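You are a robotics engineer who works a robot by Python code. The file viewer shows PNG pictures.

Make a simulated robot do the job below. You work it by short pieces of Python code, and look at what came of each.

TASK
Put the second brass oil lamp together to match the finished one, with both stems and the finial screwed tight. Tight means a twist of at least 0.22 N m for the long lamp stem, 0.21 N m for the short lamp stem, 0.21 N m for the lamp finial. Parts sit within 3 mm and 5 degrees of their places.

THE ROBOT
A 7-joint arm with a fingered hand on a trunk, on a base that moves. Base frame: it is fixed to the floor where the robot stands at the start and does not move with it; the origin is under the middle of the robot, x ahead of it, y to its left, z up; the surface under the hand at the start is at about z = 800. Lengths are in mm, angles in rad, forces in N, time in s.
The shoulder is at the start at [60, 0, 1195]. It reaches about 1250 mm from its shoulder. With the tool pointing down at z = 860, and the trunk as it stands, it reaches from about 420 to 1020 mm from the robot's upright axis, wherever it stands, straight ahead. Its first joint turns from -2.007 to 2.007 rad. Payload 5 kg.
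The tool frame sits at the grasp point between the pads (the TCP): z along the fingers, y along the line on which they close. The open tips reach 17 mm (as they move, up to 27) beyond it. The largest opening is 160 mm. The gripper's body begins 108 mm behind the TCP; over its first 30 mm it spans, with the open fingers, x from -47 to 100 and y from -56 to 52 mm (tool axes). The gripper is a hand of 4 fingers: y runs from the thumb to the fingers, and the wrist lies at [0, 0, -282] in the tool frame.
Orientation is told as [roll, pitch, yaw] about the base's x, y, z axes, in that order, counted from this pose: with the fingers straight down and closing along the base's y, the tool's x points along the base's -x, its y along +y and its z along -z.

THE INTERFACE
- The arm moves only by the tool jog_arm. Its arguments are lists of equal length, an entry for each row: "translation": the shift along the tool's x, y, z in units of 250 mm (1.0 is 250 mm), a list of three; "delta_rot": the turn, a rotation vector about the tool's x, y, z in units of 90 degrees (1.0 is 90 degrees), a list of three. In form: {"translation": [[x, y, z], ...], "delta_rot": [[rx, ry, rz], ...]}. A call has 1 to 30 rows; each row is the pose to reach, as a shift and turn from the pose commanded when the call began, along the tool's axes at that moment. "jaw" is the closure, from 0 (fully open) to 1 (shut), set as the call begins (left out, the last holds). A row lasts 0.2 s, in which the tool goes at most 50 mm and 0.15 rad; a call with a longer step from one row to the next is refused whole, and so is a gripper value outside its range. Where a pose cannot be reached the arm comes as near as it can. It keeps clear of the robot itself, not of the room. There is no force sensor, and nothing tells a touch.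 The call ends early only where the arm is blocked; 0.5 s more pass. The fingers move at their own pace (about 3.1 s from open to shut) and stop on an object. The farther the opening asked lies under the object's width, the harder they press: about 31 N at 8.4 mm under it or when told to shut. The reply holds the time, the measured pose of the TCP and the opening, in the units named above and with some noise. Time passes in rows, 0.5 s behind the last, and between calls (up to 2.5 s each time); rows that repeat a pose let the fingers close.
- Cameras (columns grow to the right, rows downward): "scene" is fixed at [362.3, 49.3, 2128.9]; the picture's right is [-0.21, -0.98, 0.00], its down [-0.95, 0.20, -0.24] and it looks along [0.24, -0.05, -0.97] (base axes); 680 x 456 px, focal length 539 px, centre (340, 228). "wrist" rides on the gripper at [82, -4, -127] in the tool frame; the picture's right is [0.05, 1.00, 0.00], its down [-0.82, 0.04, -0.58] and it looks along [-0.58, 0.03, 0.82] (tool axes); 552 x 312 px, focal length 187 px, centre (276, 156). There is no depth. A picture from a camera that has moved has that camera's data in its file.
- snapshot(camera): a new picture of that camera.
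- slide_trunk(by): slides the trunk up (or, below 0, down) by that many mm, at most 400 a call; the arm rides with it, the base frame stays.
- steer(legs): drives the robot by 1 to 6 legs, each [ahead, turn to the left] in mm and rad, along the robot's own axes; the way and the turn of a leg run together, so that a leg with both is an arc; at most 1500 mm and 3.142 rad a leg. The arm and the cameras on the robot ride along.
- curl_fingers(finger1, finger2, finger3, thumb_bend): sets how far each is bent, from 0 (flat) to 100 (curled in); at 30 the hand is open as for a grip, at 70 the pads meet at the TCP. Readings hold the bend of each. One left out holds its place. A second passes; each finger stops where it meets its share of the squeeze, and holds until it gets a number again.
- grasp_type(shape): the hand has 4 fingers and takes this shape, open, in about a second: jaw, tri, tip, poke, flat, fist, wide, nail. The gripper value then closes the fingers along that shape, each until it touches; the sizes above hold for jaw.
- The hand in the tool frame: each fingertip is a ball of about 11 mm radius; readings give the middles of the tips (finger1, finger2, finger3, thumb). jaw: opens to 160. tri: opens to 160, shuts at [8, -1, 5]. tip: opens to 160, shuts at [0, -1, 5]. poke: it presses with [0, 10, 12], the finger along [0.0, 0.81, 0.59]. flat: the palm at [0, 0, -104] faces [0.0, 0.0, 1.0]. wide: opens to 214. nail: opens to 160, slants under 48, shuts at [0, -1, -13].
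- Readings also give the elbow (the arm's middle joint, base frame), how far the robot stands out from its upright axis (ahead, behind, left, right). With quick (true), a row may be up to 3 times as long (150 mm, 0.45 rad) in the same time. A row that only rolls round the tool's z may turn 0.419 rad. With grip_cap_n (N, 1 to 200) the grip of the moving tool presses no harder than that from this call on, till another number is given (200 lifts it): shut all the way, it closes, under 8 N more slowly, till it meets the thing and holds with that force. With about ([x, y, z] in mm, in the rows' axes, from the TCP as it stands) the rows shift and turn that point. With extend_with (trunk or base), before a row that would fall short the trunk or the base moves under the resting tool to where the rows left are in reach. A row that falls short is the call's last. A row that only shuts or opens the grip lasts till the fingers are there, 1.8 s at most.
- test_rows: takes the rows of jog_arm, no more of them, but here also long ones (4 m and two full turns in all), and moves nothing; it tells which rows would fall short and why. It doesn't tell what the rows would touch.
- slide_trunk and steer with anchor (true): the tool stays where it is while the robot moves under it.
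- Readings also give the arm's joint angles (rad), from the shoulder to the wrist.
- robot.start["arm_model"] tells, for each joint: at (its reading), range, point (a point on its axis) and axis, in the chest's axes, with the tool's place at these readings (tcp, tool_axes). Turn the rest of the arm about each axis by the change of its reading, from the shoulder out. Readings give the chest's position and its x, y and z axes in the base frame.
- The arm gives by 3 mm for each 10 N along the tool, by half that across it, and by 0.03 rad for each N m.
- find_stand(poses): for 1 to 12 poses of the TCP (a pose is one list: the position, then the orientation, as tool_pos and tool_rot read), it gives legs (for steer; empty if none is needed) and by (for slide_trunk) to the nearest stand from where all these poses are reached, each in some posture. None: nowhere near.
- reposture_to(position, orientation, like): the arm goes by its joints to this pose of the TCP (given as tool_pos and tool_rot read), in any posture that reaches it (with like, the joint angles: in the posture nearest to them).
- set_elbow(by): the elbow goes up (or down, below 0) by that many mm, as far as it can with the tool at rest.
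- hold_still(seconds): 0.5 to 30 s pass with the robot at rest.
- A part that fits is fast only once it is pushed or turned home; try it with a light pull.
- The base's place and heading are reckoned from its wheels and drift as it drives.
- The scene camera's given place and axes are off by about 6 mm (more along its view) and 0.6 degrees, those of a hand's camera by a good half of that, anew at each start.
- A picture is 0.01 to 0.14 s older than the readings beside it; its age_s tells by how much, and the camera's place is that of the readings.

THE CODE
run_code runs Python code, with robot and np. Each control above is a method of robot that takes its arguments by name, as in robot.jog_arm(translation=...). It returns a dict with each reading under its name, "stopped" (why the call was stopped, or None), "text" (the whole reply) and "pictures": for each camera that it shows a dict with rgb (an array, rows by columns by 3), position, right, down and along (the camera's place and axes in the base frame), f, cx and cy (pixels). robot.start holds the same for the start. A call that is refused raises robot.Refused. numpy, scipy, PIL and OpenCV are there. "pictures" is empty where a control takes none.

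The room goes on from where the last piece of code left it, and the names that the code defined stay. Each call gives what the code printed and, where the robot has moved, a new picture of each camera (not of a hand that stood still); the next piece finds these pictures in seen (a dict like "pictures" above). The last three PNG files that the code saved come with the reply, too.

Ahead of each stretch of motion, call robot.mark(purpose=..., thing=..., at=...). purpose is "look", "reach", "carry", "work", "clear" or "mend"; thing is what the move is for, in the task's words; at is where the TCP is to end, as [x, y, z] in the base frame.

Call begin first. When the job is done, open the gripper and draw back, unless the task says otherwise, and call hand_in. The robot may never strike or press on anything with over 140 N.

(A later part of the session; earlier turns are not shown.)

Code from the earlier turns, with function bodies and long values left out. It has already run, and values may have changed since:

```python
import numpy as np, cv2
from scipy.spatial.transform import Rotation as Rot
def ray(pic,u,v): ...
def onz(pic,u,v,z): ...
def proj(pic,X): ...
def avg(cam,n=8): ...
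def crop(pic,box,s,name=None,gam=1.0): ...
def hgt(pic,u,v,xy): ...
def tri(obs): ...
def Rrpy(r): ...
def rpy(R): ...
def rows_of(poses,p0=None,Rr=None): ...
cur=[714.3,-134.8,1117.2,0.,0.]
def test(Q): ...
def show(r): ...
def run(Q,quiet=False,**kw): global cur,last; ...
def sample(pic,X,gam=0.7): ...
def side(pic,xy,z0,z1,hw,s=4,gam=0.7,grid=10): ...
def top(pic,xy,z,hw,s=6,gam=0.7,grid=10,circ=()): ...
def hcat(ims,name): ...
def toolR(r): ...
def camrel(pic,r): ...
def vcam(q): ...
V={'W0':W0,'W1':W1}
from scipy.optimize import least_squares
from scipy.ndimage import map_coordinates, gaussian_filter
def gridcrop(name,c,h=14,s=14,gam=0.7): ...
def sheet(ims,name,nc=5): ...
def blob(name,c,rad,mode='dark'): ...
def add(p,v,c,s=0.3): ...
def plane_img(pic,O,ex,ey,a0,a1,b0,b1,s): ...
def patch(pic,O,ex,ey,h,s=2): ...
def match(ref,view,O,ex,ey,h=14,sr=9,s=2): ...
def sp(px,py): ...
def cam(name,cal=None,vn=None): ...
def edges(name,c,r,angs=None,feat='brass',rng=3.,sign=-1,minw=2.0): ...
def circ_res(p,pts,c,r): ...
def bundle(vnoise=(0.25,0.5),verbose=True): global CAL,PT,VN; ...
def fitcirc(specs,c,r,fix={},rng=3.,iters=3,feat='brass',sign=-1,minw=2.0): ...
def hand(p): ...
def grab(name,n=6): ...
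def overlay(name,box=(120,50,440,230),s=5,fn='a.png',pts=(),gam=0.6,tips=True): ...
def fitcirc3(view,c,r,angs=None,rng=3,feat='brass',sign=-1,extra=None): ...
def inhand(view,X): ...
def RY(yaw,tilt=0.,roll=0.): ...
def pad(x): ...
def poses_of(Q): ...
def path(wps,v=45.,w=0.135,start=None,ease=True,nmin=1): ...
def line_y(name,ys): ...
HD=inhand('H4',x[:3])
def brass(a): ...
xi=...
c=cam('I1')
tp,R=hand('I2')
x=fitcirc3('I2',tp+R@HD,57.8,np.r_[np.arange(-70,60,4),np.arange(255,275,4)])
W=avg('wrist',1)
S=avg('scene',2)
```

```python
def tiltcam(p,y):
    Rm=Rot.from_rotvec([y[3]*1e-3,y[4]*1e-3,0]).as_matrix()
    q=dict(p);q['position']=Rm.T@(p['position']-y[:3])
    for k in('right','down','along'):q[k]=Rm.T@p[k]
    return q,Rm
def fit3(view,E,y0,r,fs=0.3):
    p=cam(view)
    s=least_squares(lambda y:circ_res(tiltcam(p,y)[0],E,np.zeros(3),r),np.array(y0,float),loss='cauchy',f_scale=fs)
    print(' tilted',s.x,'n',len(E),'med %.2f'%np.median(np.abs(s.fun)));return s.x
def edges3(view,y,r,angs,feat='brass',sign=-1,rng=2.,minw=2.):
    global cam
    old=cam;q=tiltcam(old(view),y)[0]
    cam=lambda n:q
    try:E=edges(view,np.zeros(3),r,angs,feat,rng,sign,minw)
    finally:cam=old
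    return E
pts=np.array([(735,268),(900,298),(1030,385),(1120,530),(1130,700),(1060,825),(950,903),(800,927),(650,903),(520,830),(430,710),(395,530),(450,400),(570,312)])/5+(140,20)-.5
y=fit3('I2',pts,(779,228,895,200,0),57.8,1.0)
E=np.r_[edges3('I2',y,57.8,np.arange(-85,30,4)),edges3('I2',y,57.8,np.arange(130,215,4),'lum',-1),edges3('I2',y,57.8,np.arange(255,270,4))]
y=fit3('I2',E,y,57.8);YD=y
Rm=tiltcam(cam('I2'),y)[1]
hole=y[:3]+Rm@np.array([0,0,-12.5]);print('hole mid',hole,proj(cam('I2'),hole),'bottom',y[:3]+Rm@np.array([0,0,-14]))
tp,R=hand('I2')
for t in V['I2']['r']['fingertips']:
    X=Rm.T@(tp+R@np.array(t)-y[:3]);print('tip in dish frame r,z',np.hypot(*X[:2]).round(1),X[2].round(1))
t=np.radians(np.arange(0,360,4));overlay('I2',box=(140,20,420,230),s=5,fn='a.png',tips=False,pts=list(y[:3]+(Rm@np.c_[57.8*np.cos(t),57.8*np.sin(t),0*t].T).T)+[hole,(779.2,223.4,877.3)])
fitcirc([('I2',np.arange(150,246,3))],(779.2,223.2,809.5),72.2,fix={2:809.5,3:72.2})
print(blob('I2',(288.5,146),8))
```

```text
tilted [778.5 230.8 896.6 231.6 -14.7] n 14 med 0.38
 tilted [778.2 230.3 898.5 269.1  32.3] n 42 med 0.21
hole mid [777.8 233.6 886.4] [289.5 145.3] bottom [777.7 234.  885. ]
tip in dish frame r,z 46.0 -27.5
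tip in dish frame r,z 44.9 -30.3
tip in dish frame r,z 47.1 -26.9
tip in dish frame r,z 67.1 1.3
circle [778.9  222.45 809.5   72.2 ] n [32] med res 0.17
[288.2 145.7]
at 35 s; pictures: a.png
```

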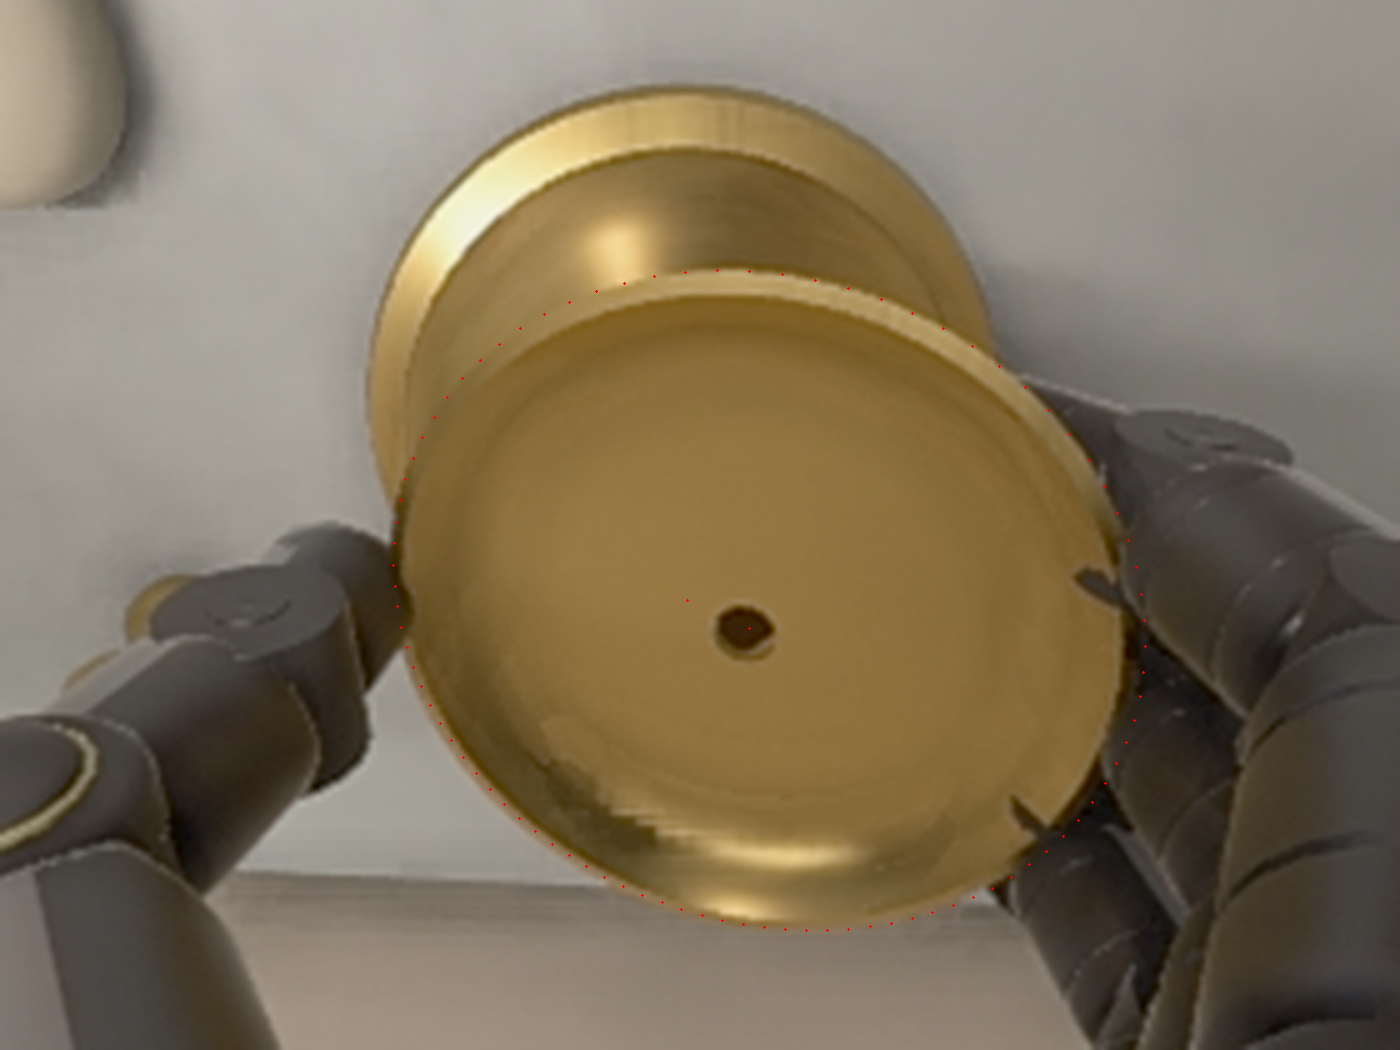

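```python
# dish model from earlier level views
for v,c in(('H1',(806.4,533.0,814.9)),('G0',(805.75,547.1,814.2)),('C',(806.5,551.0,814.9))):
    o=fitcirc([(v,None)],c,57.8,fix={3:57.8})
    i_=fitcirc([(v,np.arange(110,251,4))],o[:3],54.5,fix={0:o[0],1:o[1],2:o[2]},feat='lum',sign=1,minw=1,rng=2)
    uv=blob(v,proj(cam(v),o[:3]-(0,0,12.5)),9,'blue');print('hole',hgt(cam(v),*uv,o[:2])-o[:3])
crop(V['I2'],(210,60,380,215),9,'a.png',0.6)
```

```text
circle [806.83 532.92 813.85  57.8 ] n [51] med res 0.28
circle [806.83 532.92 813.85  55.45] n [23] med res 0.10
hole [ -0.1   0.3 -12.6]
circle [806.01 547.05 813.48  57.8 ] n [54] med res 0.19
circle [806.01 547.05 813.48  55.4 ] n [23] med res 0.10
hole [ -0.1   0.4 -12.7]
circle [809.38 552.49 810.12  57.8 ] n [58] med res 0.28
circle [809.38 552.49 810.12  54.  ] n [28] med res 0.34
hole [  0.   -1.1 -15. ]
at 35 s; pictures: a.png
```

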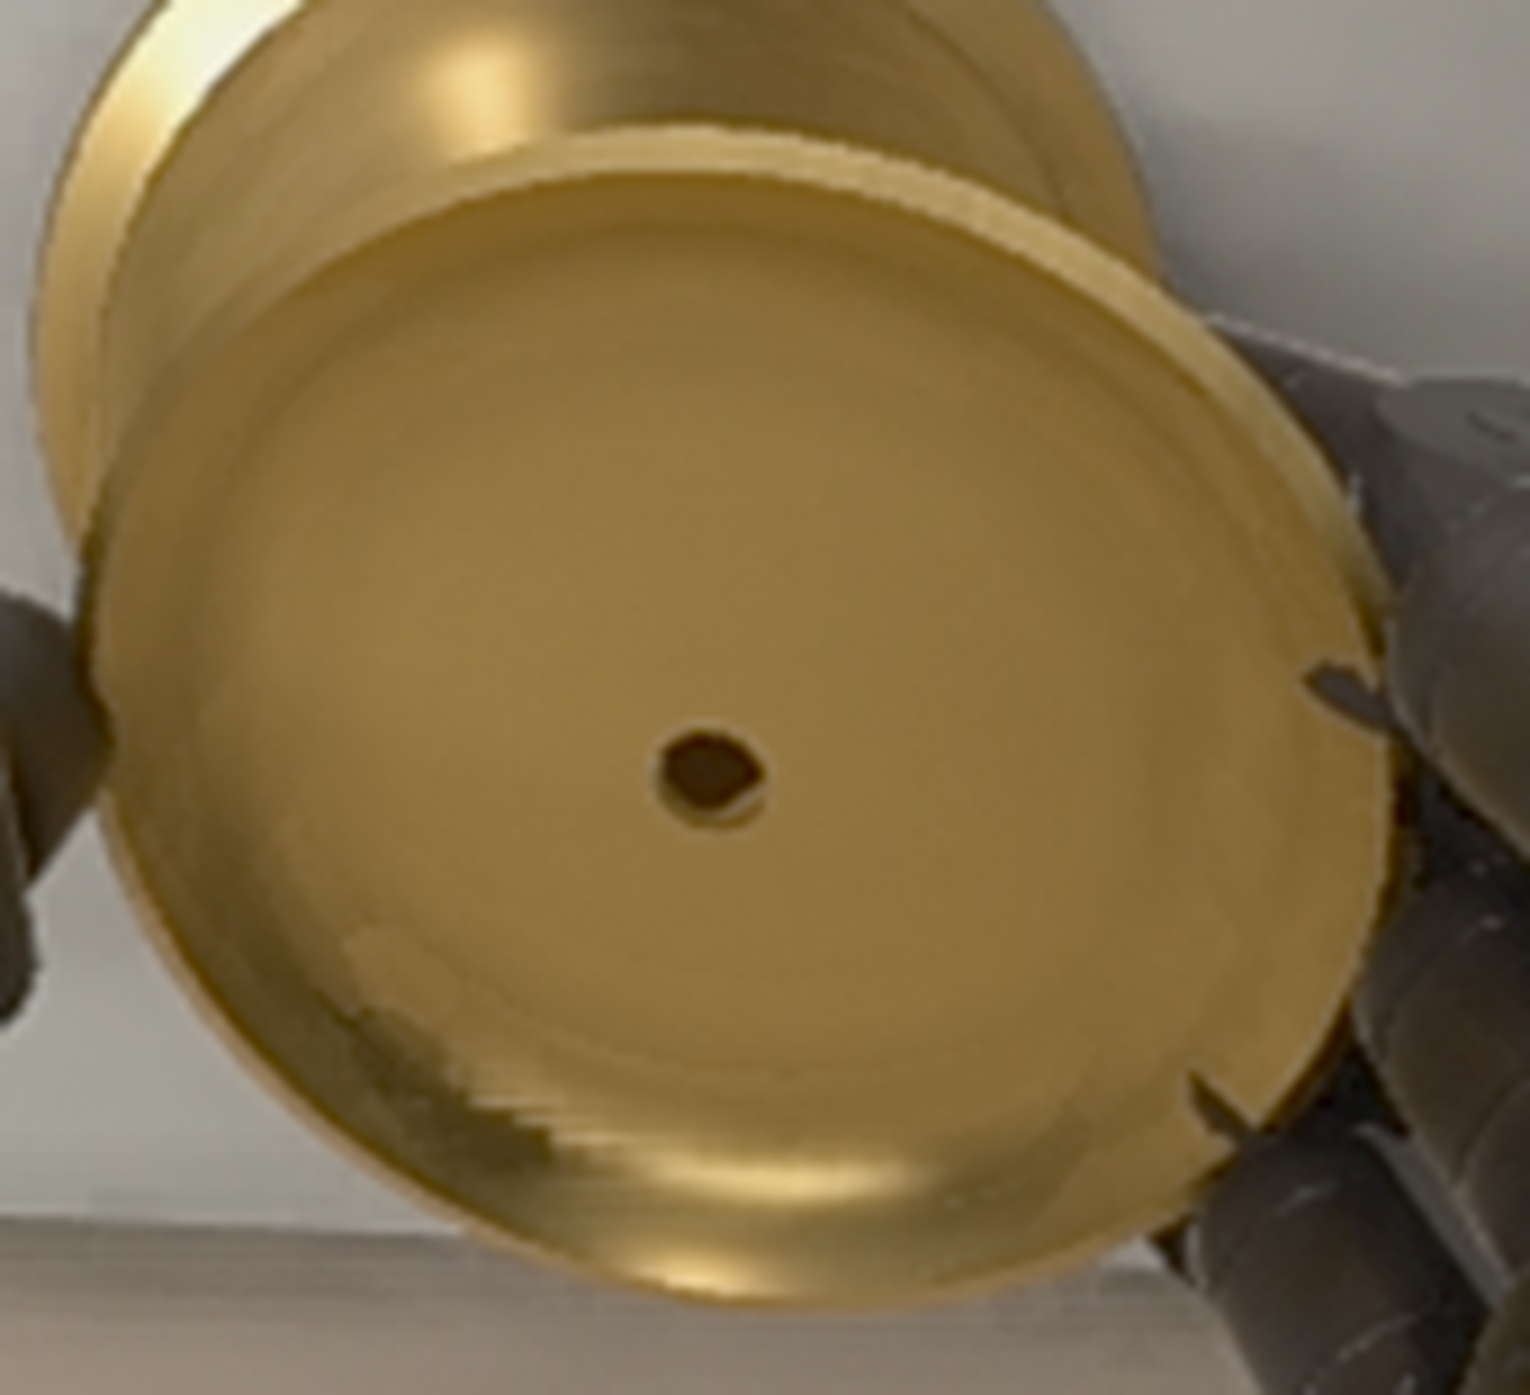

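```python
def brassN(a):
    a=gaussian_filter(a.astype(float),(0.5,0.5,0));return 200*(a[...,0]-a[...,2])/(a[...,0]+a[...,2]+20)
def brassD(a):
    a=gaussian_filter(a.astype(float),(0.5,0.5,0));return (a[...,0]-a[...,2])
brass=brassD
for v,c in(('H1',(806.4,533.0,814.9)),('G0',(805.75,547.1,814.2)),('C',(806.5,551.0,814.9))):
    o=fitcirc([(v,None)],c,57.8,fix={3:57.8})
    i_=fitcirc([(v,np.arange(110,251,4))],o[:3],54.5,fix={0:o[0],1:o[1],2:o[2]},feat='lum',sign=1,minw=1,rng=2)
    uv=blob(v,proj(cam(v),o[:3]-(0,0,12.5)),9,'blue');print('hole',hgt(cam(v),*uv,o[:2])-o[:3])
def fitdish(view,y0,huv,ao,ai,extra=None,it=3):
    y=np.array(y0,float);p=cam(view)
    for k in range(it):
        Eo=edges3(view,y,57.8,ao,'brass',-1,2.0);Ei=edges3(view,y,55.1,ai,'lum',1,2.0,1.0)
        if extra is not None:Eo=np.r_[Eo,extra]
        def f(y):
            q=tiltcam(p,y)[0];r_=[circ_res(q,Eo,np.zeros(3),57.8),circ_res(q,Ei,np.zeros(3),55.1)]
            if huv is not None:r_.append(np.repeat(proj(q,(0,0,-12.7))-huv,5))
            return np.concatenate(r_)
        s=least_squares(f,y,loss='cauchy',f_scale=0.25);y=s.x
    print('dish',y,len(Eo),len(Ei),'med %.2f'%np.median(np.abs(s.fun)),'hole res',s.fun[[-10,-1]]);return y
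man=np.array([(690,122),(900,150),(1100,240),(1200,315),(1330,470),(1410,780),(1330,1040),(1100,1250),(880,1312),(700,1305),(480,1235),(300,1110),(160,930),(100,810),(82,600)])/9+(210,60)-.5
y=fitdish('I2',(778.4,230.6,897,240,0),np.array([288.5,145.3]),np.arange(-80,35,3),np.arange(135,225,3),man)
Rm=tiltcam(cam('I2'),y)[1];tp,R=hand('I2')
DH=inhand('I2',y[:3]+Rm@np.array([0,0,-14.]));DA=R.T@Rm[:,2];print('bottom centre in hand',DH,'axis*1000',DA*1000)
t=np.radians(np.arange(0,360,4));overlay('I2',box=(210,60,380,215),s=9,fn='a.png',tips=False,pts=list(y[:3]+(Rm@np.c_[57.8*np.cos(t),57.8*np.sin(t),0*t].T).T)+[y[:3]+Rm@np.array([0,0,-12.7])])
```

```text
circle [806.49 533.02 814.79  57.8 ] n [53] med res 0.11
circle [806.49 533.02 814.79  55.35] n [21] med res 0.09
hole [ -0.    0.1 -13. ]
circle [805.74 547.08 814.23  57.8 ] n [60] med res 0.10
circle [805.74 547.08 814.23  55.29] n [22] med res 0.09
hole [ -0.    0.3 -12.9]
circle [806.51 551.04 814.89  57.8 ] n [60] med res 0.09
circle [806.51 551.04 814.89  55.28] n [26] med res 0.15
hole [ -0.    0.2 -12.8]
dish [778.3 230.1 898.3 242.9  17.3] 53 29 med 0.16 hole res [ 0.4 -0.1]
bottom centre in hand [-0.6  8.3  2.8] axis*1000 [   9.9 -238.7 -971. ]
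at 35 s; pictures: a.png
```

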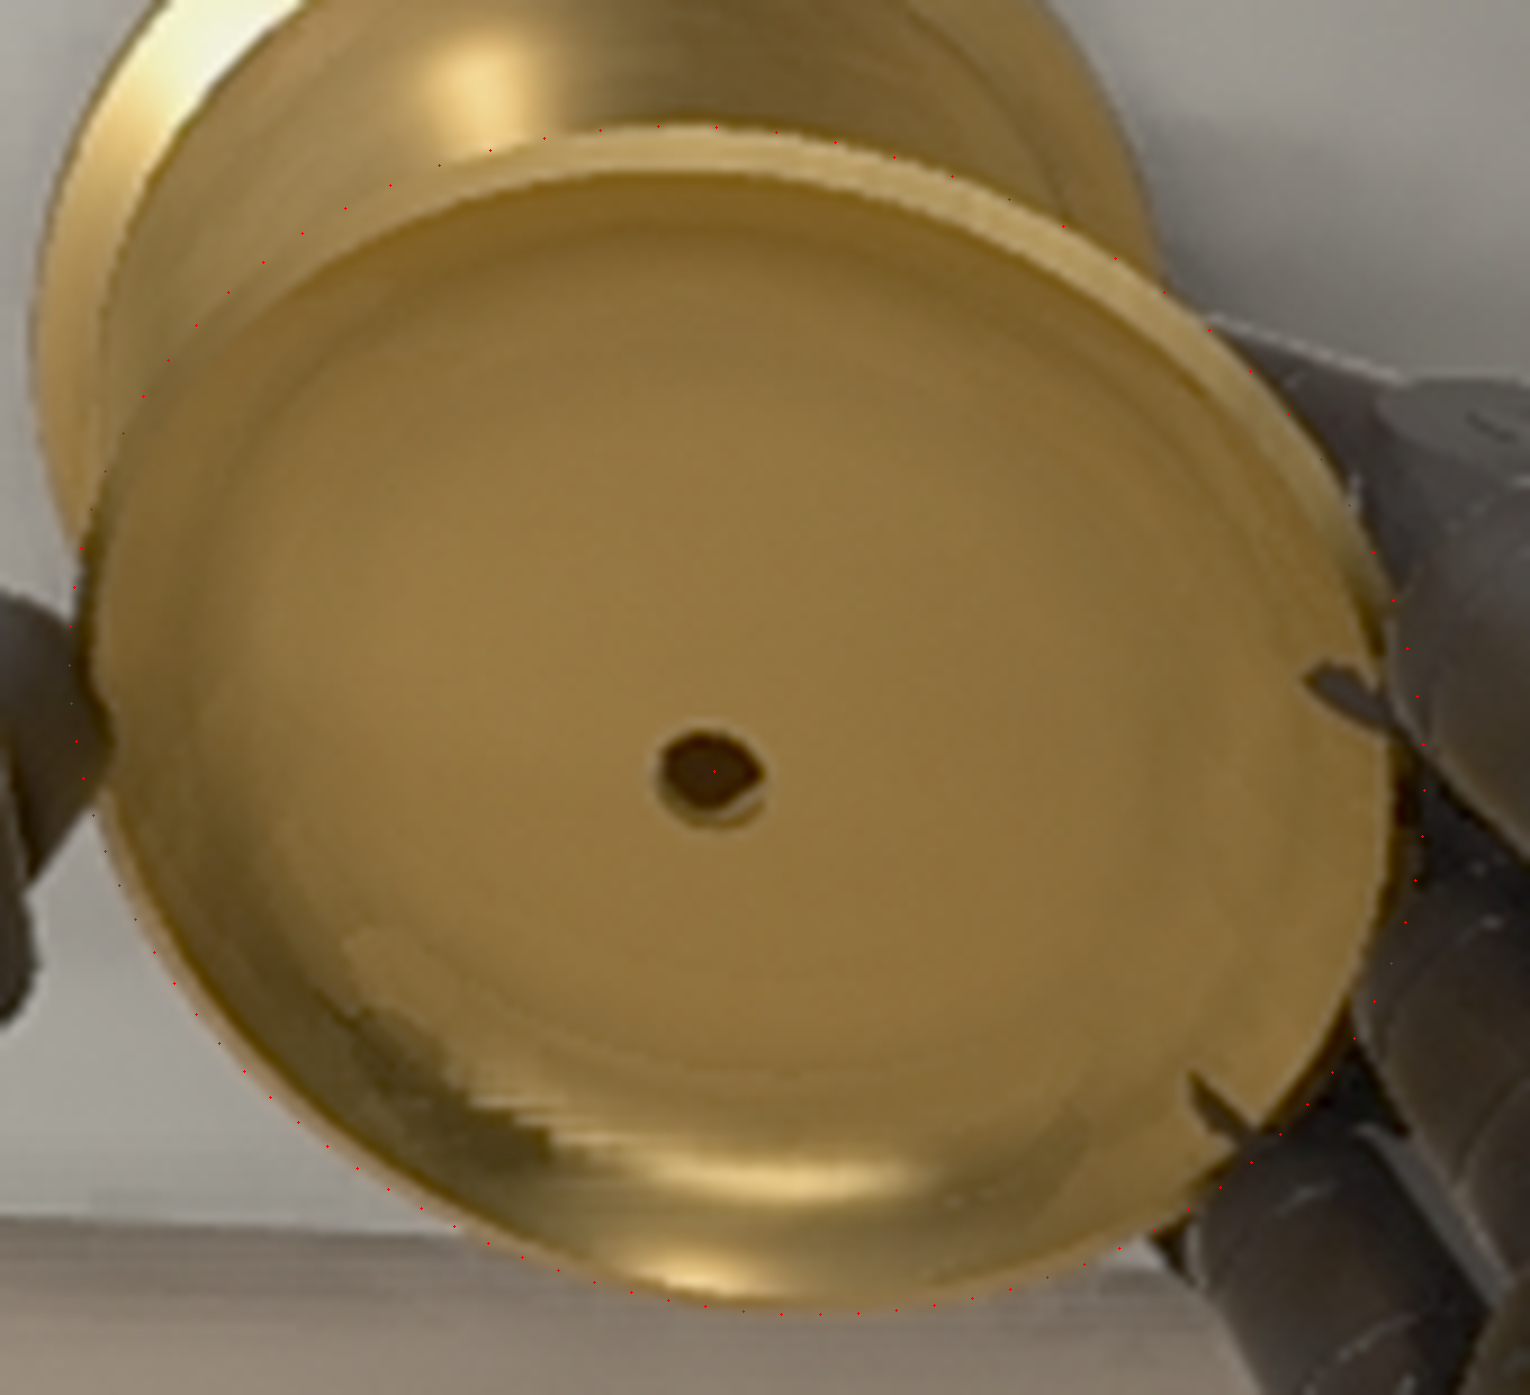

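```python
def level(axis_hand,yaw):
    s=least_squares(lambda a:(RY(yaw,a[0],a[1])@axis_hand)[:2],[0,0]);return s.x
def place(pt_hand,X,yaw,tilt,roll):
    return list(np.array(X)-RY(yaw,tilt,roll)@pt_hand)+[yaw,tilt,roll]
ti,ro=level(DA,0.45);q=place(DH,(779.4,223.6,882),0.45,ti,ro);print(q)
qm=place(DH,(779,228,887),0.28,ti/2,ro/2)
robot.mark(purpose="mend",thing="lamp drip dish",at=q[:3])
r=run(path([qm,q],w=0.09));grab('J1',4)
def dishnow(v):
    tp,R=hand(v);ax=R@DA;c=tp+R@DH+14*ax;y0=np.r_[c,-ax[1]*1000,ax[0]*1000]
    yaw=np.degrees(cur[3])
    y=fitdish(v,y0,None,np.arange(-85,30,3)+yaw-6,np.arange(135,225,3)+yaw-6)
    Rm=tiltcam(cam(v),y)[1];B_=y[:3]-14*Rm[:,2];print('bottom',B_,'in hand',inhand(v,B_));return y
y=dishnow('J1')
fitcirc([('J1',np.arange(165,260,3))],(779.2,223.2,814),63.43,fix={2:814,3:63.43},feat='lum',sign=1)
hcat([top(cam('J1'),(779.2,223.2),883,15,20,circ=[5.2],grid=5,gam=.5),top(cam('J1'),(779.2,223.2),877.3,15,20,circ=[3.7],grid=5,gam=.4)],'b.png')
overlay('J1',box=(140,20,420,230),s=5,fn='a.png')
```

```text
[np.float64(782.1387788950324), np.float64(216.65832800170045), np.float64(886.6746697554114), 0.45, np.float64(-0.009854519788980077), np.float64(-0.24103058720011394)]
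t 36.7 pos [780.8, 216.4, 887.3] rot [-0.242, 0.01, 0.452] w 36.3 stopped None
 cmd [782.139, 216.658, 886.675, 0.45, -0.01, -0.241] q [-0.237, 0.892, 0.213, 1.545, -0.583, 0.798, -1.223] elbow [460.9, 108.9, 1476.6] chest [0.8, -0.4, 1195.2]
 bend [65.0, 61.0, 64.0, 58.0] tips [[29.5, 21.4, 6.2], [-0.1, 27.5, 5.2], [-30.3, 21.4, 6.2], [-0.1, -36.7, 4.3]]
J1 TCP [779.8 216.3 886. ] rpy [-0.2402  0.0103  0.4515] err [-2.3 -0.4 -0.6]
Traceback (most recent call last):
  File "code32", line 13, in dishnow
    y=fitdish(v,y0,None,np.arange(-85,30,3)+yaw-6,np.arange(135,225,3)+yaw-6)
  File "code31", line 20, in fitdish
    s=least_squares(f,y,loss='cauchy',f_scale=0.25);y=s.x
  File "code31", line 17, in f
    q=tiltcam(p,y)[0];r_=[circ_res(q,Eo,np.zeros(3),57.8),circ_res(q,Ei,np.zeros(3),55.1)]
                          ~~~~~~~~^^^^^^^^^^^^^^^^^^^^^^^
  File "code11", line 49, in circ_res
    d=p['along']+((pts[:,0]-p['cx'])/p['f'])[:,None]*p['right']+((pts[:,1]-p['cy'])/p['f'])[:,None]*p['down']
                   ~~~^^^^^
IndexError: too many indices for array: array is 1-dimensional, but 2 were indexed
at 37 s; pictures: scene, wrist
```

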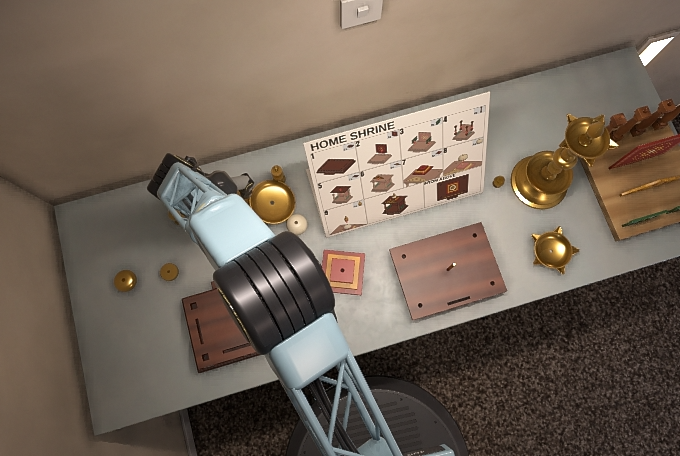

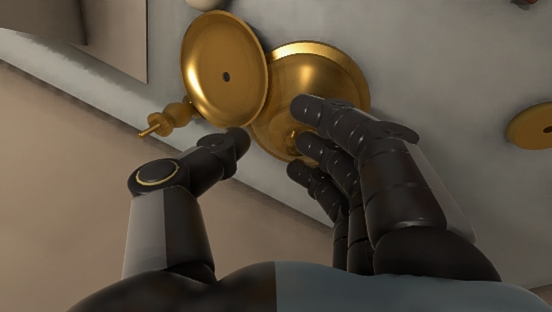

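```python
V['J2']=avg('wrist',2);V['S4']=avg('scene',6)
print(robot.test_rows(translation=[[0,0,0]],delta_rot=[[0,0,0]])['text'])
crop(V['J2'],(120,0,400,200),6,'a.png',0.7)
hcat([crop(V['S4'],(230,150,330,250),9,None,0.8),crop(V['S3'],(230,150,330,250),9,None,0.8)],'b.png')
```

```text
every row is in reach
fingertips at the last pose, as now bent (base frame): [[755.0, 202.0, 882.0], [774.0, 231.0, 876.0], [808.0, 230.0, 880.0], [792.0, 195.0, 889.0]]
at 40 s; pictures: scene, wrist, a.png, b.png
```

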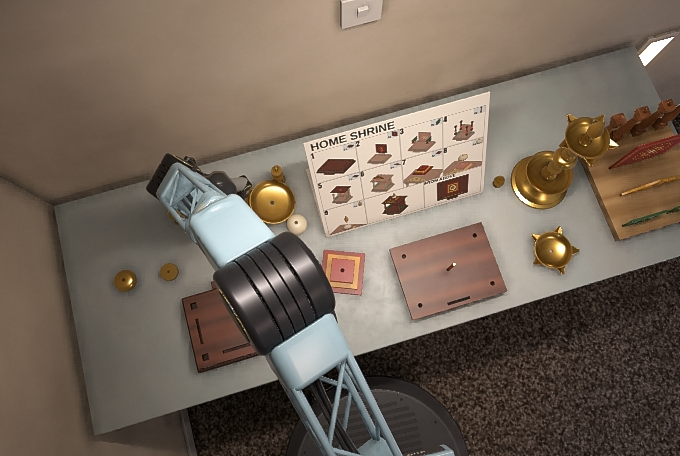

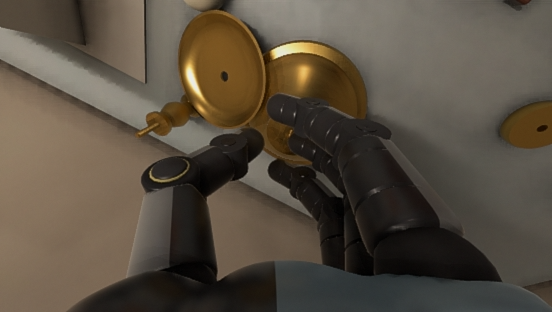

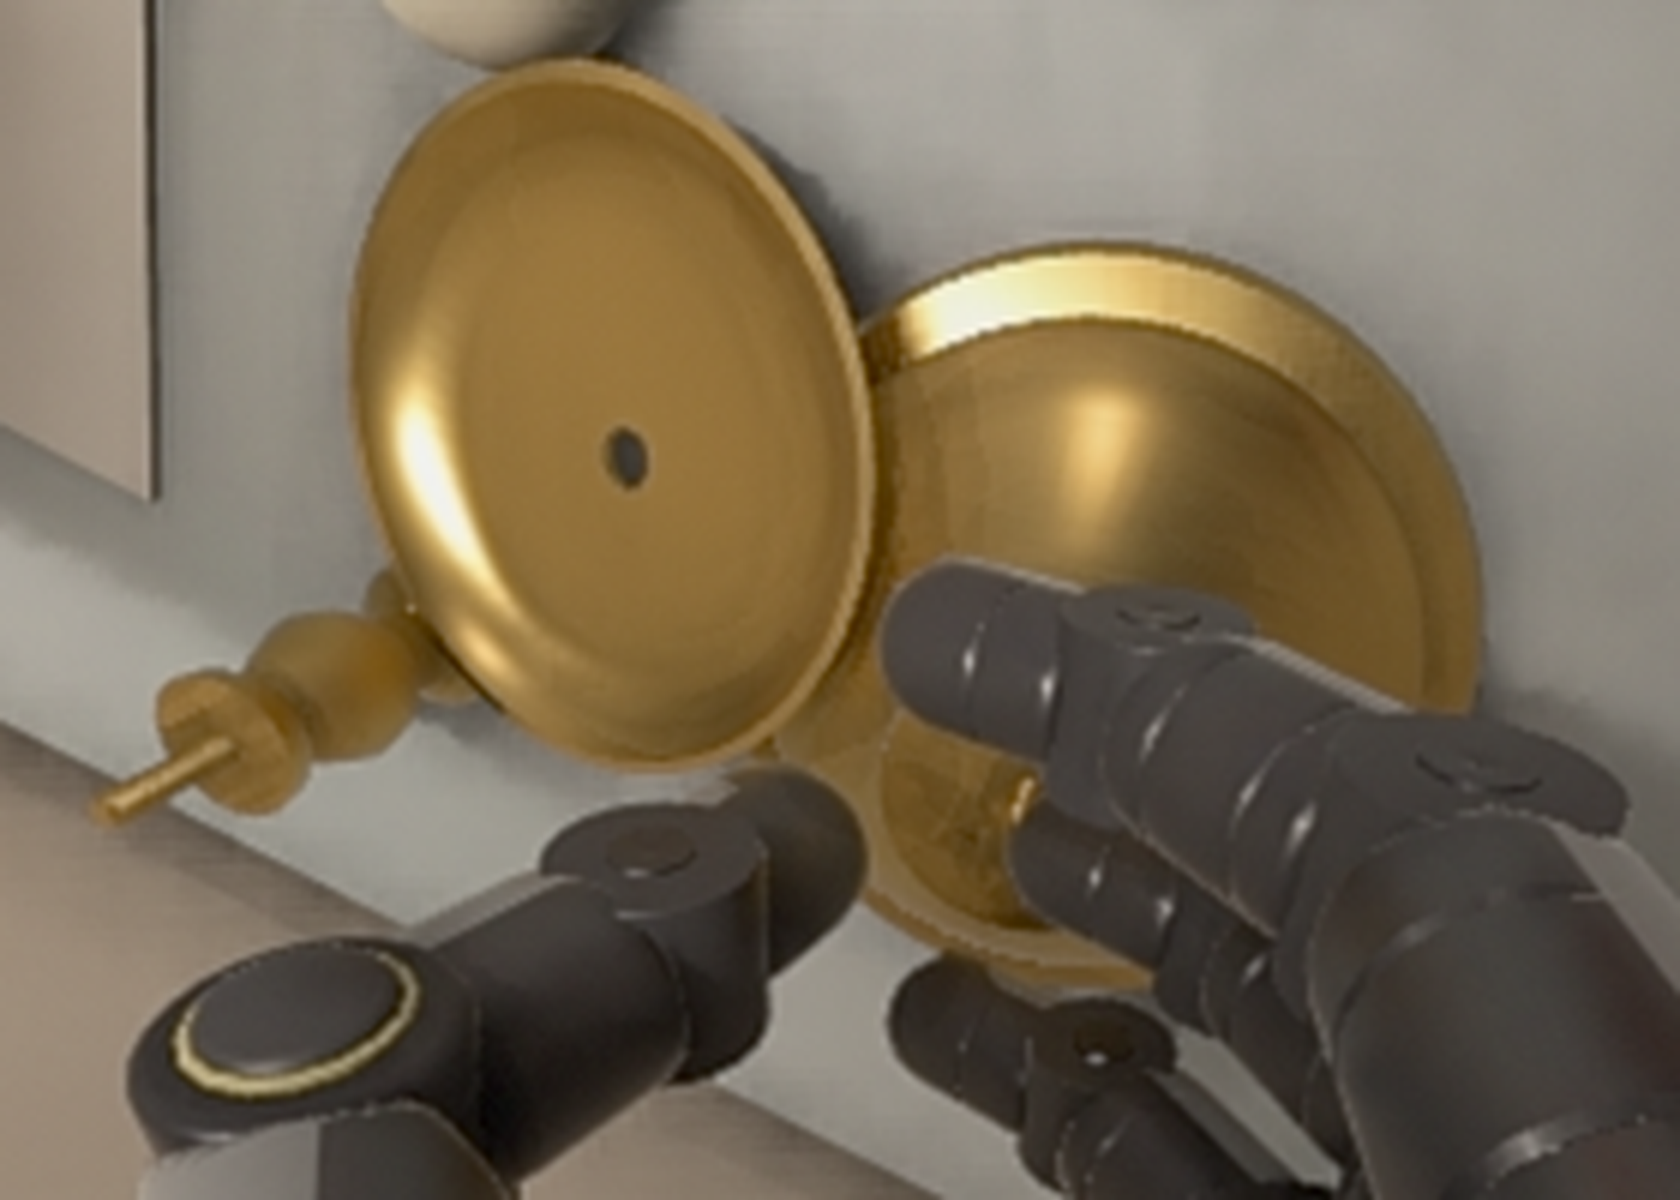

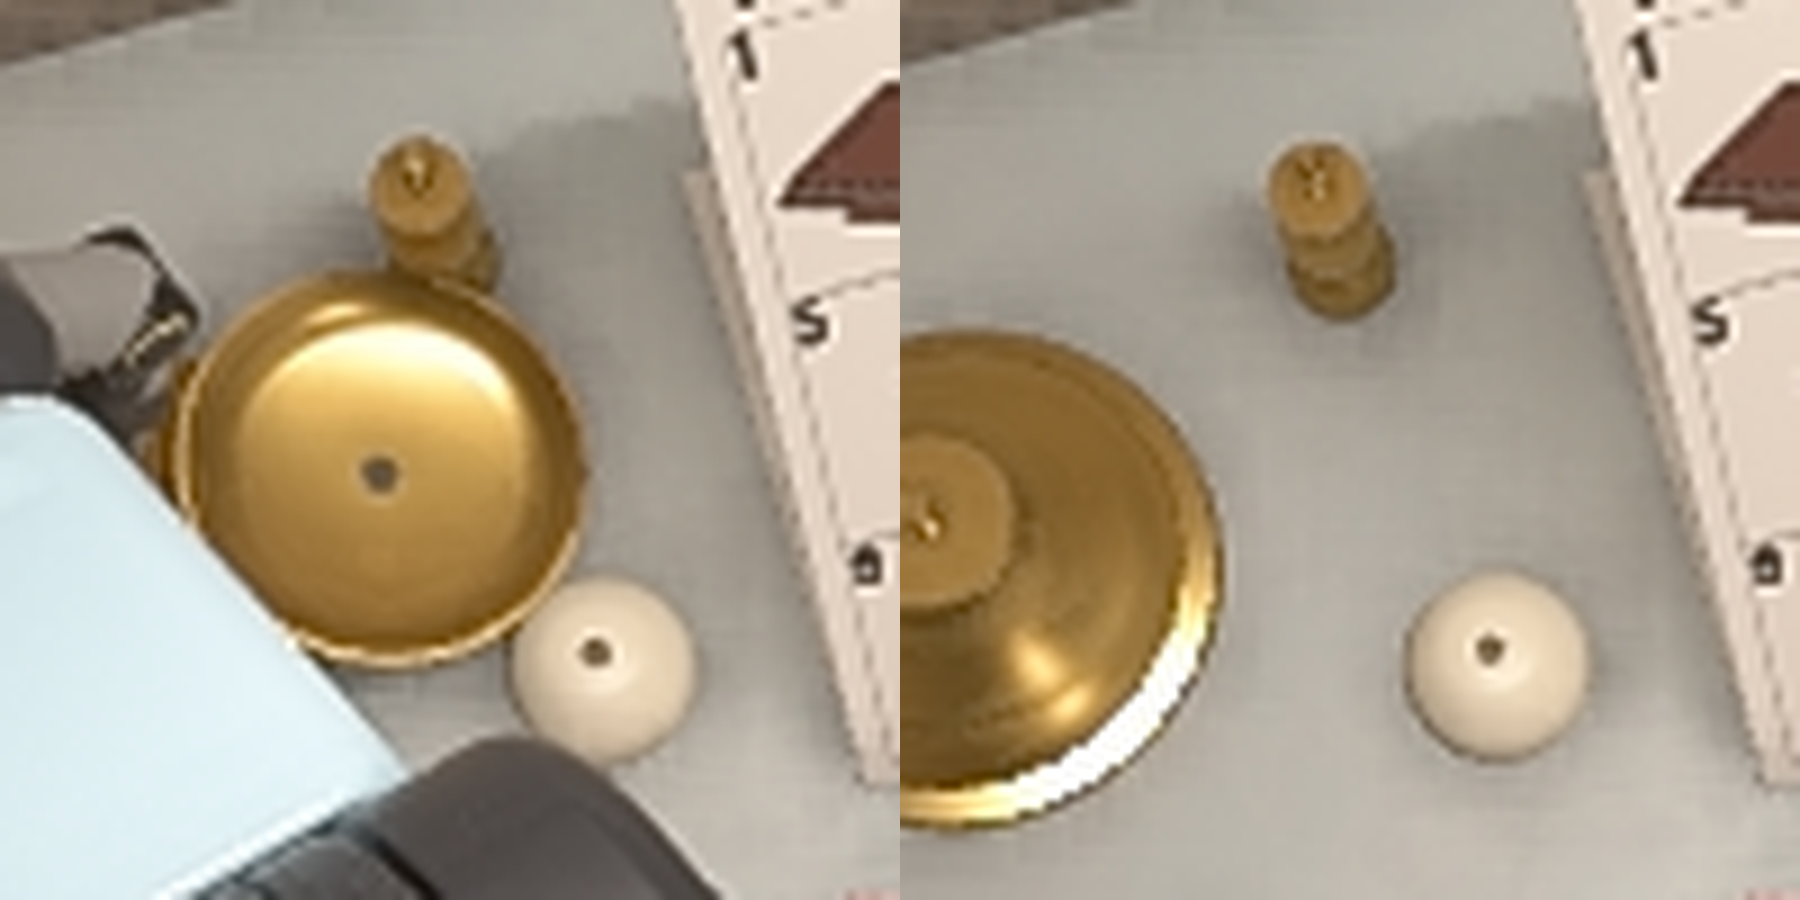

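```python
robot.mark(purpose="mend",thing="lamp drip dish",at=[775,175,945])
q0=list(cur);q1=list(cur);q1[2]+=6;q1[1]+=2
Q=np.r_[[q0,q1],path([(778,215,925,0.3,0,-0.15),(772,185,945,-0.45,0,0)],start=q1)]
print(test(Q))
r=run(Q,jaw=0.1);grab('K1',4);V['S5']=avg('scene',6)
crop(V['K1'],(130,20,430,220),5,'a.png',0.7)
```

```text
every row is in reach
fingertips at the last pose, as now bent (base frame): [[745.0, 198.0, 940.0], [780.0, 202.0, 938.0], [799.0, 173.0, 940.0], [761.0, 163.0, 942.0]]
t 43.8 pos [771.5, 186.4, 945.7] rot [0.0, -0.002, -0.449] w 143.0 stopped None
 cmd [772.0, 185.0, 945.0, -0.45, 0.0, 0.0] q [-0.124, 0.78, 0.19, 1.587, -0.188, 0.792, -0.73] elbow [436.6, 56.7, 1520.1] chest [0.6, -0.5, 1195.2]
 bend [34.0, 34.0, 34.0, 35.0] tips [[29.9, 82.4, 6.7], [-0.4, 83.2, 6.0], [-30.0, 83.2, 4.8], [0.5, -83.8, 3.6]]
K1 TCP [770.9 185.1 945.8] rpy [ 0.0008 -0.0012 -0.4475] err [-1.1  0.1  0.8]
at 44 s; pictures: scene, wrist, a.png
```

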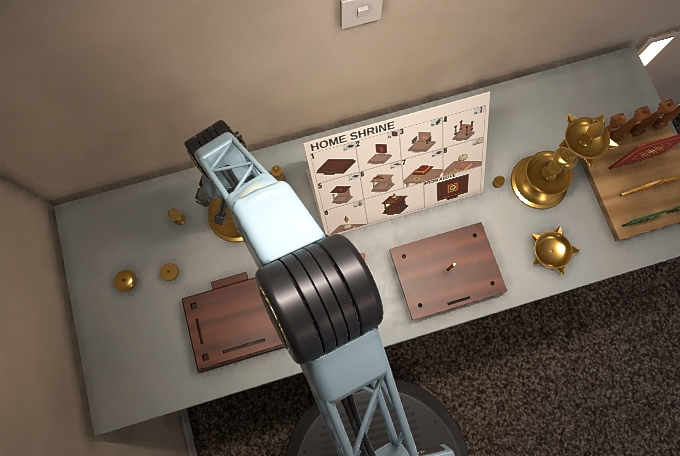

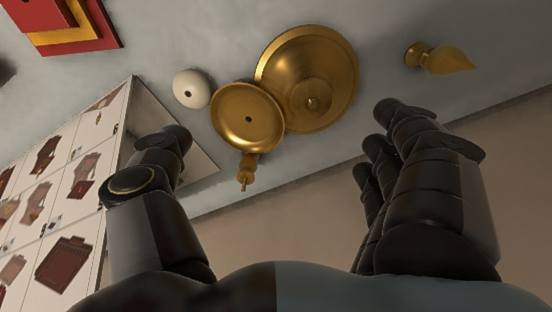

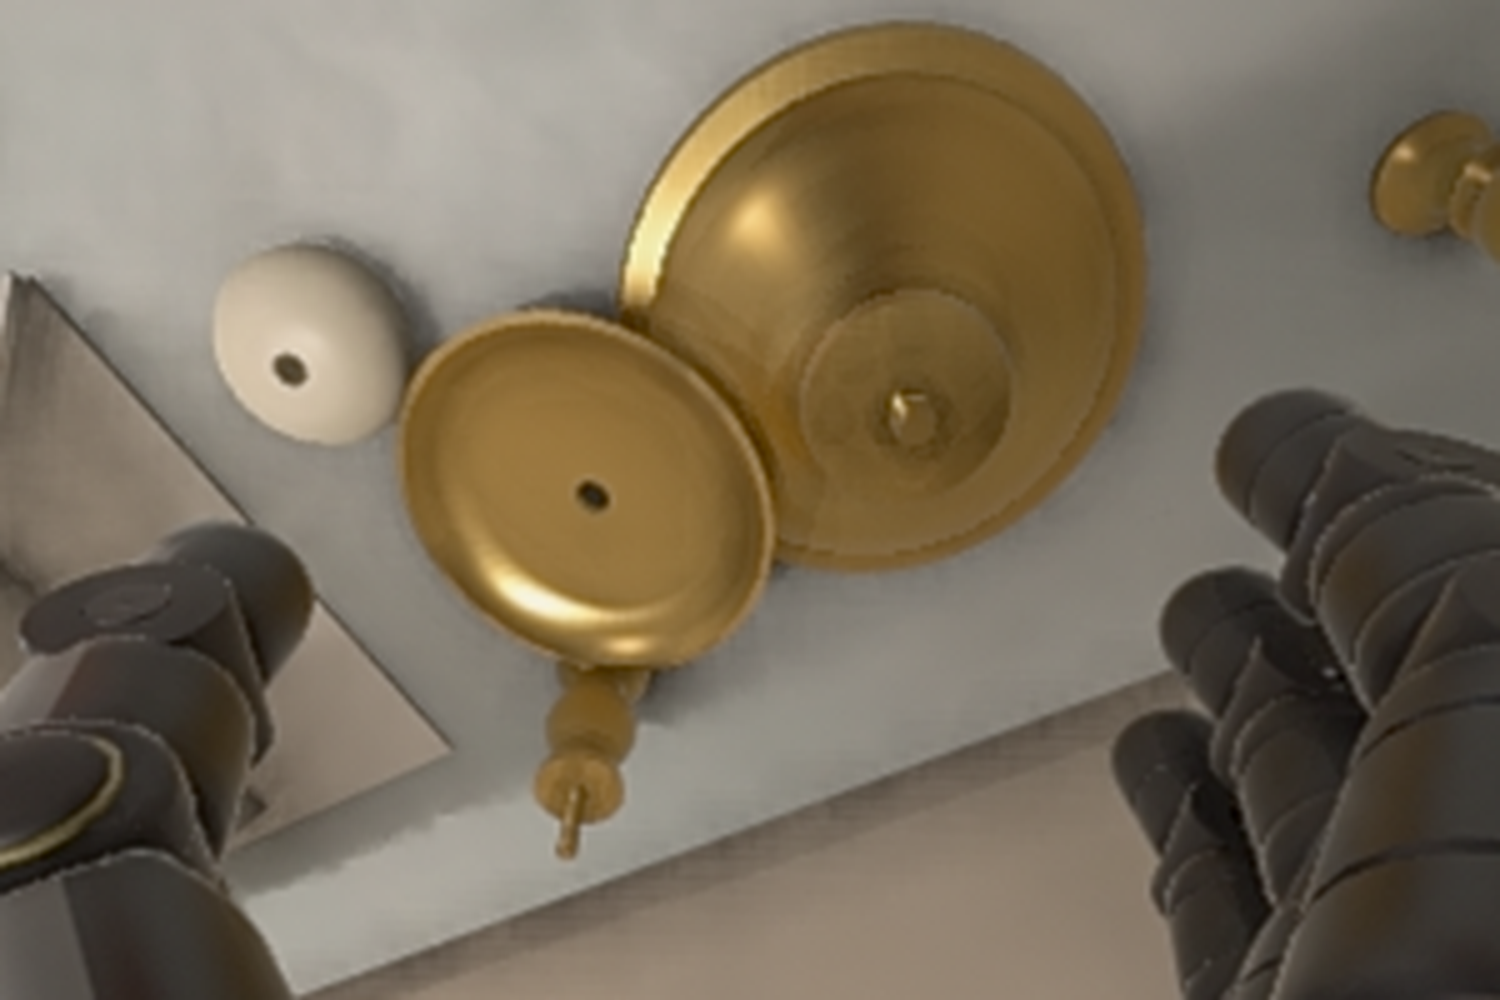

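```python
def fitmulti(sets,y0,r=57.8,holes=(),hz=-12.8):
    def f(y):
        o=[circ_res(tiltcam(cam(v),y)[0],E,np.zeros(3),r) for v,E in sets]
        o+=[np.repeat(proj(tiltcam(cam(v),y)[0],(0,0,hz))-uv,6) for v,uv in holes]
        return np.concatenate(o)
    s=least_squares(f,np.array(y0,float),loss='cauchy',f_scale=0.4);print(s.x,'med %.2f'%np.median(np.abs(s.fun)));return s.x
hk=blob('K1',(248,118.7),5);hj=blob('J2',(224,76),8);hs=blob('S4',(271.8,202.3),3.5,'blue');print(tri([(cam('K1'),*hk),(cam('J2'),*hj),(cam('S4'),*hs)]))
Ek=np.array([(540,308),(650,342),(740,425),(775,530),(740,625),(660,668),(560,660),(470,605),(410,510),(400,430),(440,345)])/5+(130,20)-.5
Ej=np.array([(570,58),(700,100),(810,240),(877,470),(830,660),(660,773),(500,710),(400,580),(352,360),(385,200),(470,90)])/6+(120,0)-.5
yd=fitmulti([('K1',Ek),('J2',Ej)],(780,135,826,250,0),holes=[('K1',hk),('J2',hj),('S4',hs)])
Rd=tiltcam(cam('K1'),yd)[1];print('normal',Rd[:,2]*1000)
for a in range(0,360,30):print(a,yd[:3]+Rd@(57.8*np.array([np.cos(np.radians(a)),np.sin(np.radians(a)),0])))
print('base');fitcirc([('K1',np.r_[np.arange(-30,230,4)])],(779.2,223.2,809.5),72.2,fix={2:809.5,3:72.2})
fitcirc([('K1',np.r_[np.arange(150,240,4)])],(779.2,223.2,814),63.43,fix={2:814,3:63.43},feat='lum',sign=1)
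print('dome',onz(cam('K1'),*blob('K1',(187.5,93.5),5),832.1),onz(cam('S4'),*blob('S4',(295.7,222),3),832.1))
print('stem top',tri([(cam('K1'),130+566/5-.5,20+850/5-.5),(cam('J2'),120+105/6-.5,810/6-.5)]))
print('sheet top left',tri([(cam('S1'),303.5,142.5),(cam('A'),*proj(cam('A'),sp(15,20)))]), sp(15,20),sp(15,445))
# finger links in tool frame
def intool(view,u,v,x):
    tp,R=hand(view);c=cam(view);o=R.T@(c['position']-tp);d=R.T@ray(c,u,v);return o+d*(x-o[0])/d[0]
for view,box,s,pp in(('H2',(120,50),5,dict(td=(305,462,16),tk=(70,650,18),fd=(1350,295,43))),('J2',(120,0),6,dict(td=(652,852,16),tk=(290,1015,18),fd=(1160,615,43),fm=(1480,772,45))),('K1',(130,20),5,dict(td=(130,600,16),fd=(1440,455,43)))):
    print(view,V[view].get('r',{}).get('fingertips'),{k:np.round(intool(view,box[0]+a/s-.5,box[1]+b/s-.5,x)).tolist() for k,(a,b,x) in pp.items()})
hcat([top(cam('S4'),(780,140),820,120,4),top(cam('K1'),(780,140),820,120,4)],'a.png')
```

```text
(array([785.8, 130.2, 815.3]), [[0.0, 0.1], [-0.0, 0.1], [0.0, 0.1]])
[786.2 126.7 825.3 240.3 -24.5] med 0.22
normal [ -24.2 -238.   971. ]
0 [844.  126.5 826.7]
30 [836.2 154.6 833.4]
60 [814.9 175.2 838. ]
90 [786.  182.8 839.1]
120 [757.2 175.4 836.6]
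150 [736.1 154.9 831. ]
180 [728.4 126.9 823.9]
210 [736.2  98.8 817.3]
240 [757.5  78.2 812.7]
270 [786.4  70.6 811.6]
300 [815.2  78.  814.1]
330 [836.3  98.5 819.7]
base
circle [778.53 223.24 809.5   72.2 ] n [65] med res 0.12
circle [778.39 223.58 814.    63.43] n [22] med res 0.09
dome [717.6  79.9 832.1] [718.3  79.7 832.1]
stem top (array([845.7, 100.9, 896.4]), [[-0.0, 0.0], [0.1, 0.1]])
sheet top left (array([ 823.1,   27.8, 1060.8]), [[-1.5, 0.2], [-4.5, -0.8]]) [ 821.4   31.2 1061.2] [672.6  19.6 796.9]
H2 [[29.7, 56.9, 6.3], [-0.8, 65.2, 6.7], [-30.0, 58.0, 5.1], [0.0, -65.8, 3.8]] {'td': [16.0, -66.0, -26.0], 'tk': [18.0, -72.0, -65.0], 'fd': [43.0, 64.0, -23.0]}
J2 None {'td': [16.0, -35.0, -23.0], 'tk': [18.0, -60.0, -56.0], 'fd': [43.0, 18.0, -17.0], 'fm': [45.0, 36.0, -55.0]}
K1 [[29.9, 82.4, 6.7], [-0.4, 83.2, 6.0], [-30.0, 83.2, 4.8], [0.5, -83.8, 3.6]] {'td': [16.0, -83.0, -24.0], 'fd': [43.0, 80.0, -24.0]}
at 44 s; pictures: a.png
```

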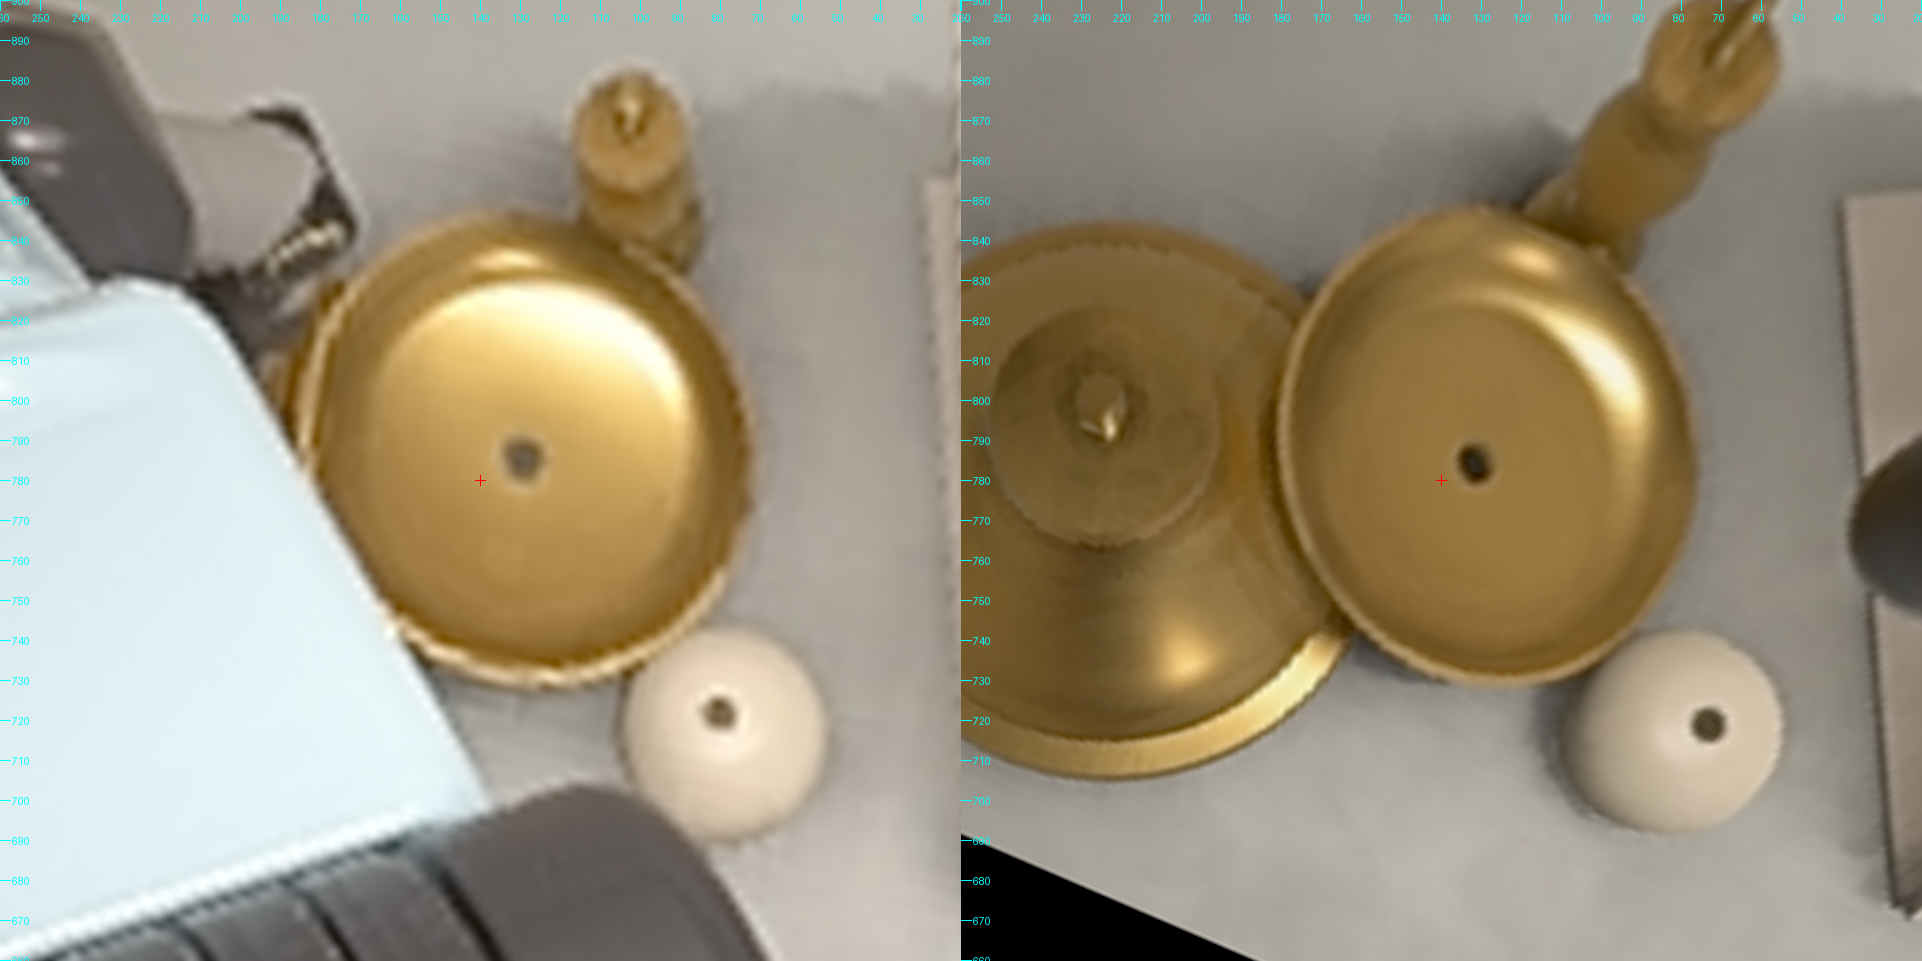

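```python
robot.mark(purpose="mend",thing="short lamp stem (in the way of the fallen dish)",at=[845.5,101,863])
Q=path([(825,125,938,-1.2,0,0),(845.5,102,918,-1.57,0,0)],v=30,w=0.13);print(len(Q),test(np.r_[Q,[[845.5,101,863,-1.57,0,0]]]))
r=run(Q,jaw=0.68);grab('L1',4)
hcat([overlay('L1',box=(176,40,376,240),s=5,fn=None),side(cam('L1'),(845.7,100.9),790,910,30,8)],'a.png')
```

```text
10 every row is in reach
fingertips at the last pose, as now bent (base frame): [[927.0, 131.0, 856.0], [928.0, 101.0, 857.0], [928.0, 71.0, 857.0], [761.0, 100.0, 859.0]]
t 46.2 pos [845.1, 102.3, 918.7] rot [0.0, 0.002, -1.568] w 51.1 stopped None
 cmd [845.5, 102.0, 918.0, -1.57, 0.0, 0.0] q [-0.173, 0.901, -0.072, 1.395, 0.077, 0.848, 0.073] elbow [469.6, 68.3, 1474.0] chest [0.7, -0.4, 1195.2]
 bend [58.0, 58.0, 58.0, 57.0] tips [[30.5, 34.0, 6.1], [0.1, 34.8, 5.8], [-30.1, 34.6, 6.7], [-0.1, -37.8, 3.4]]
L1 TCP [845.6 102.1 917.3] rpy [-0.0008  0.0039 -1.5662] err [ 0.1  0.1 -0.7]
at 46 s; pictures: scene, wrist, a.png
```

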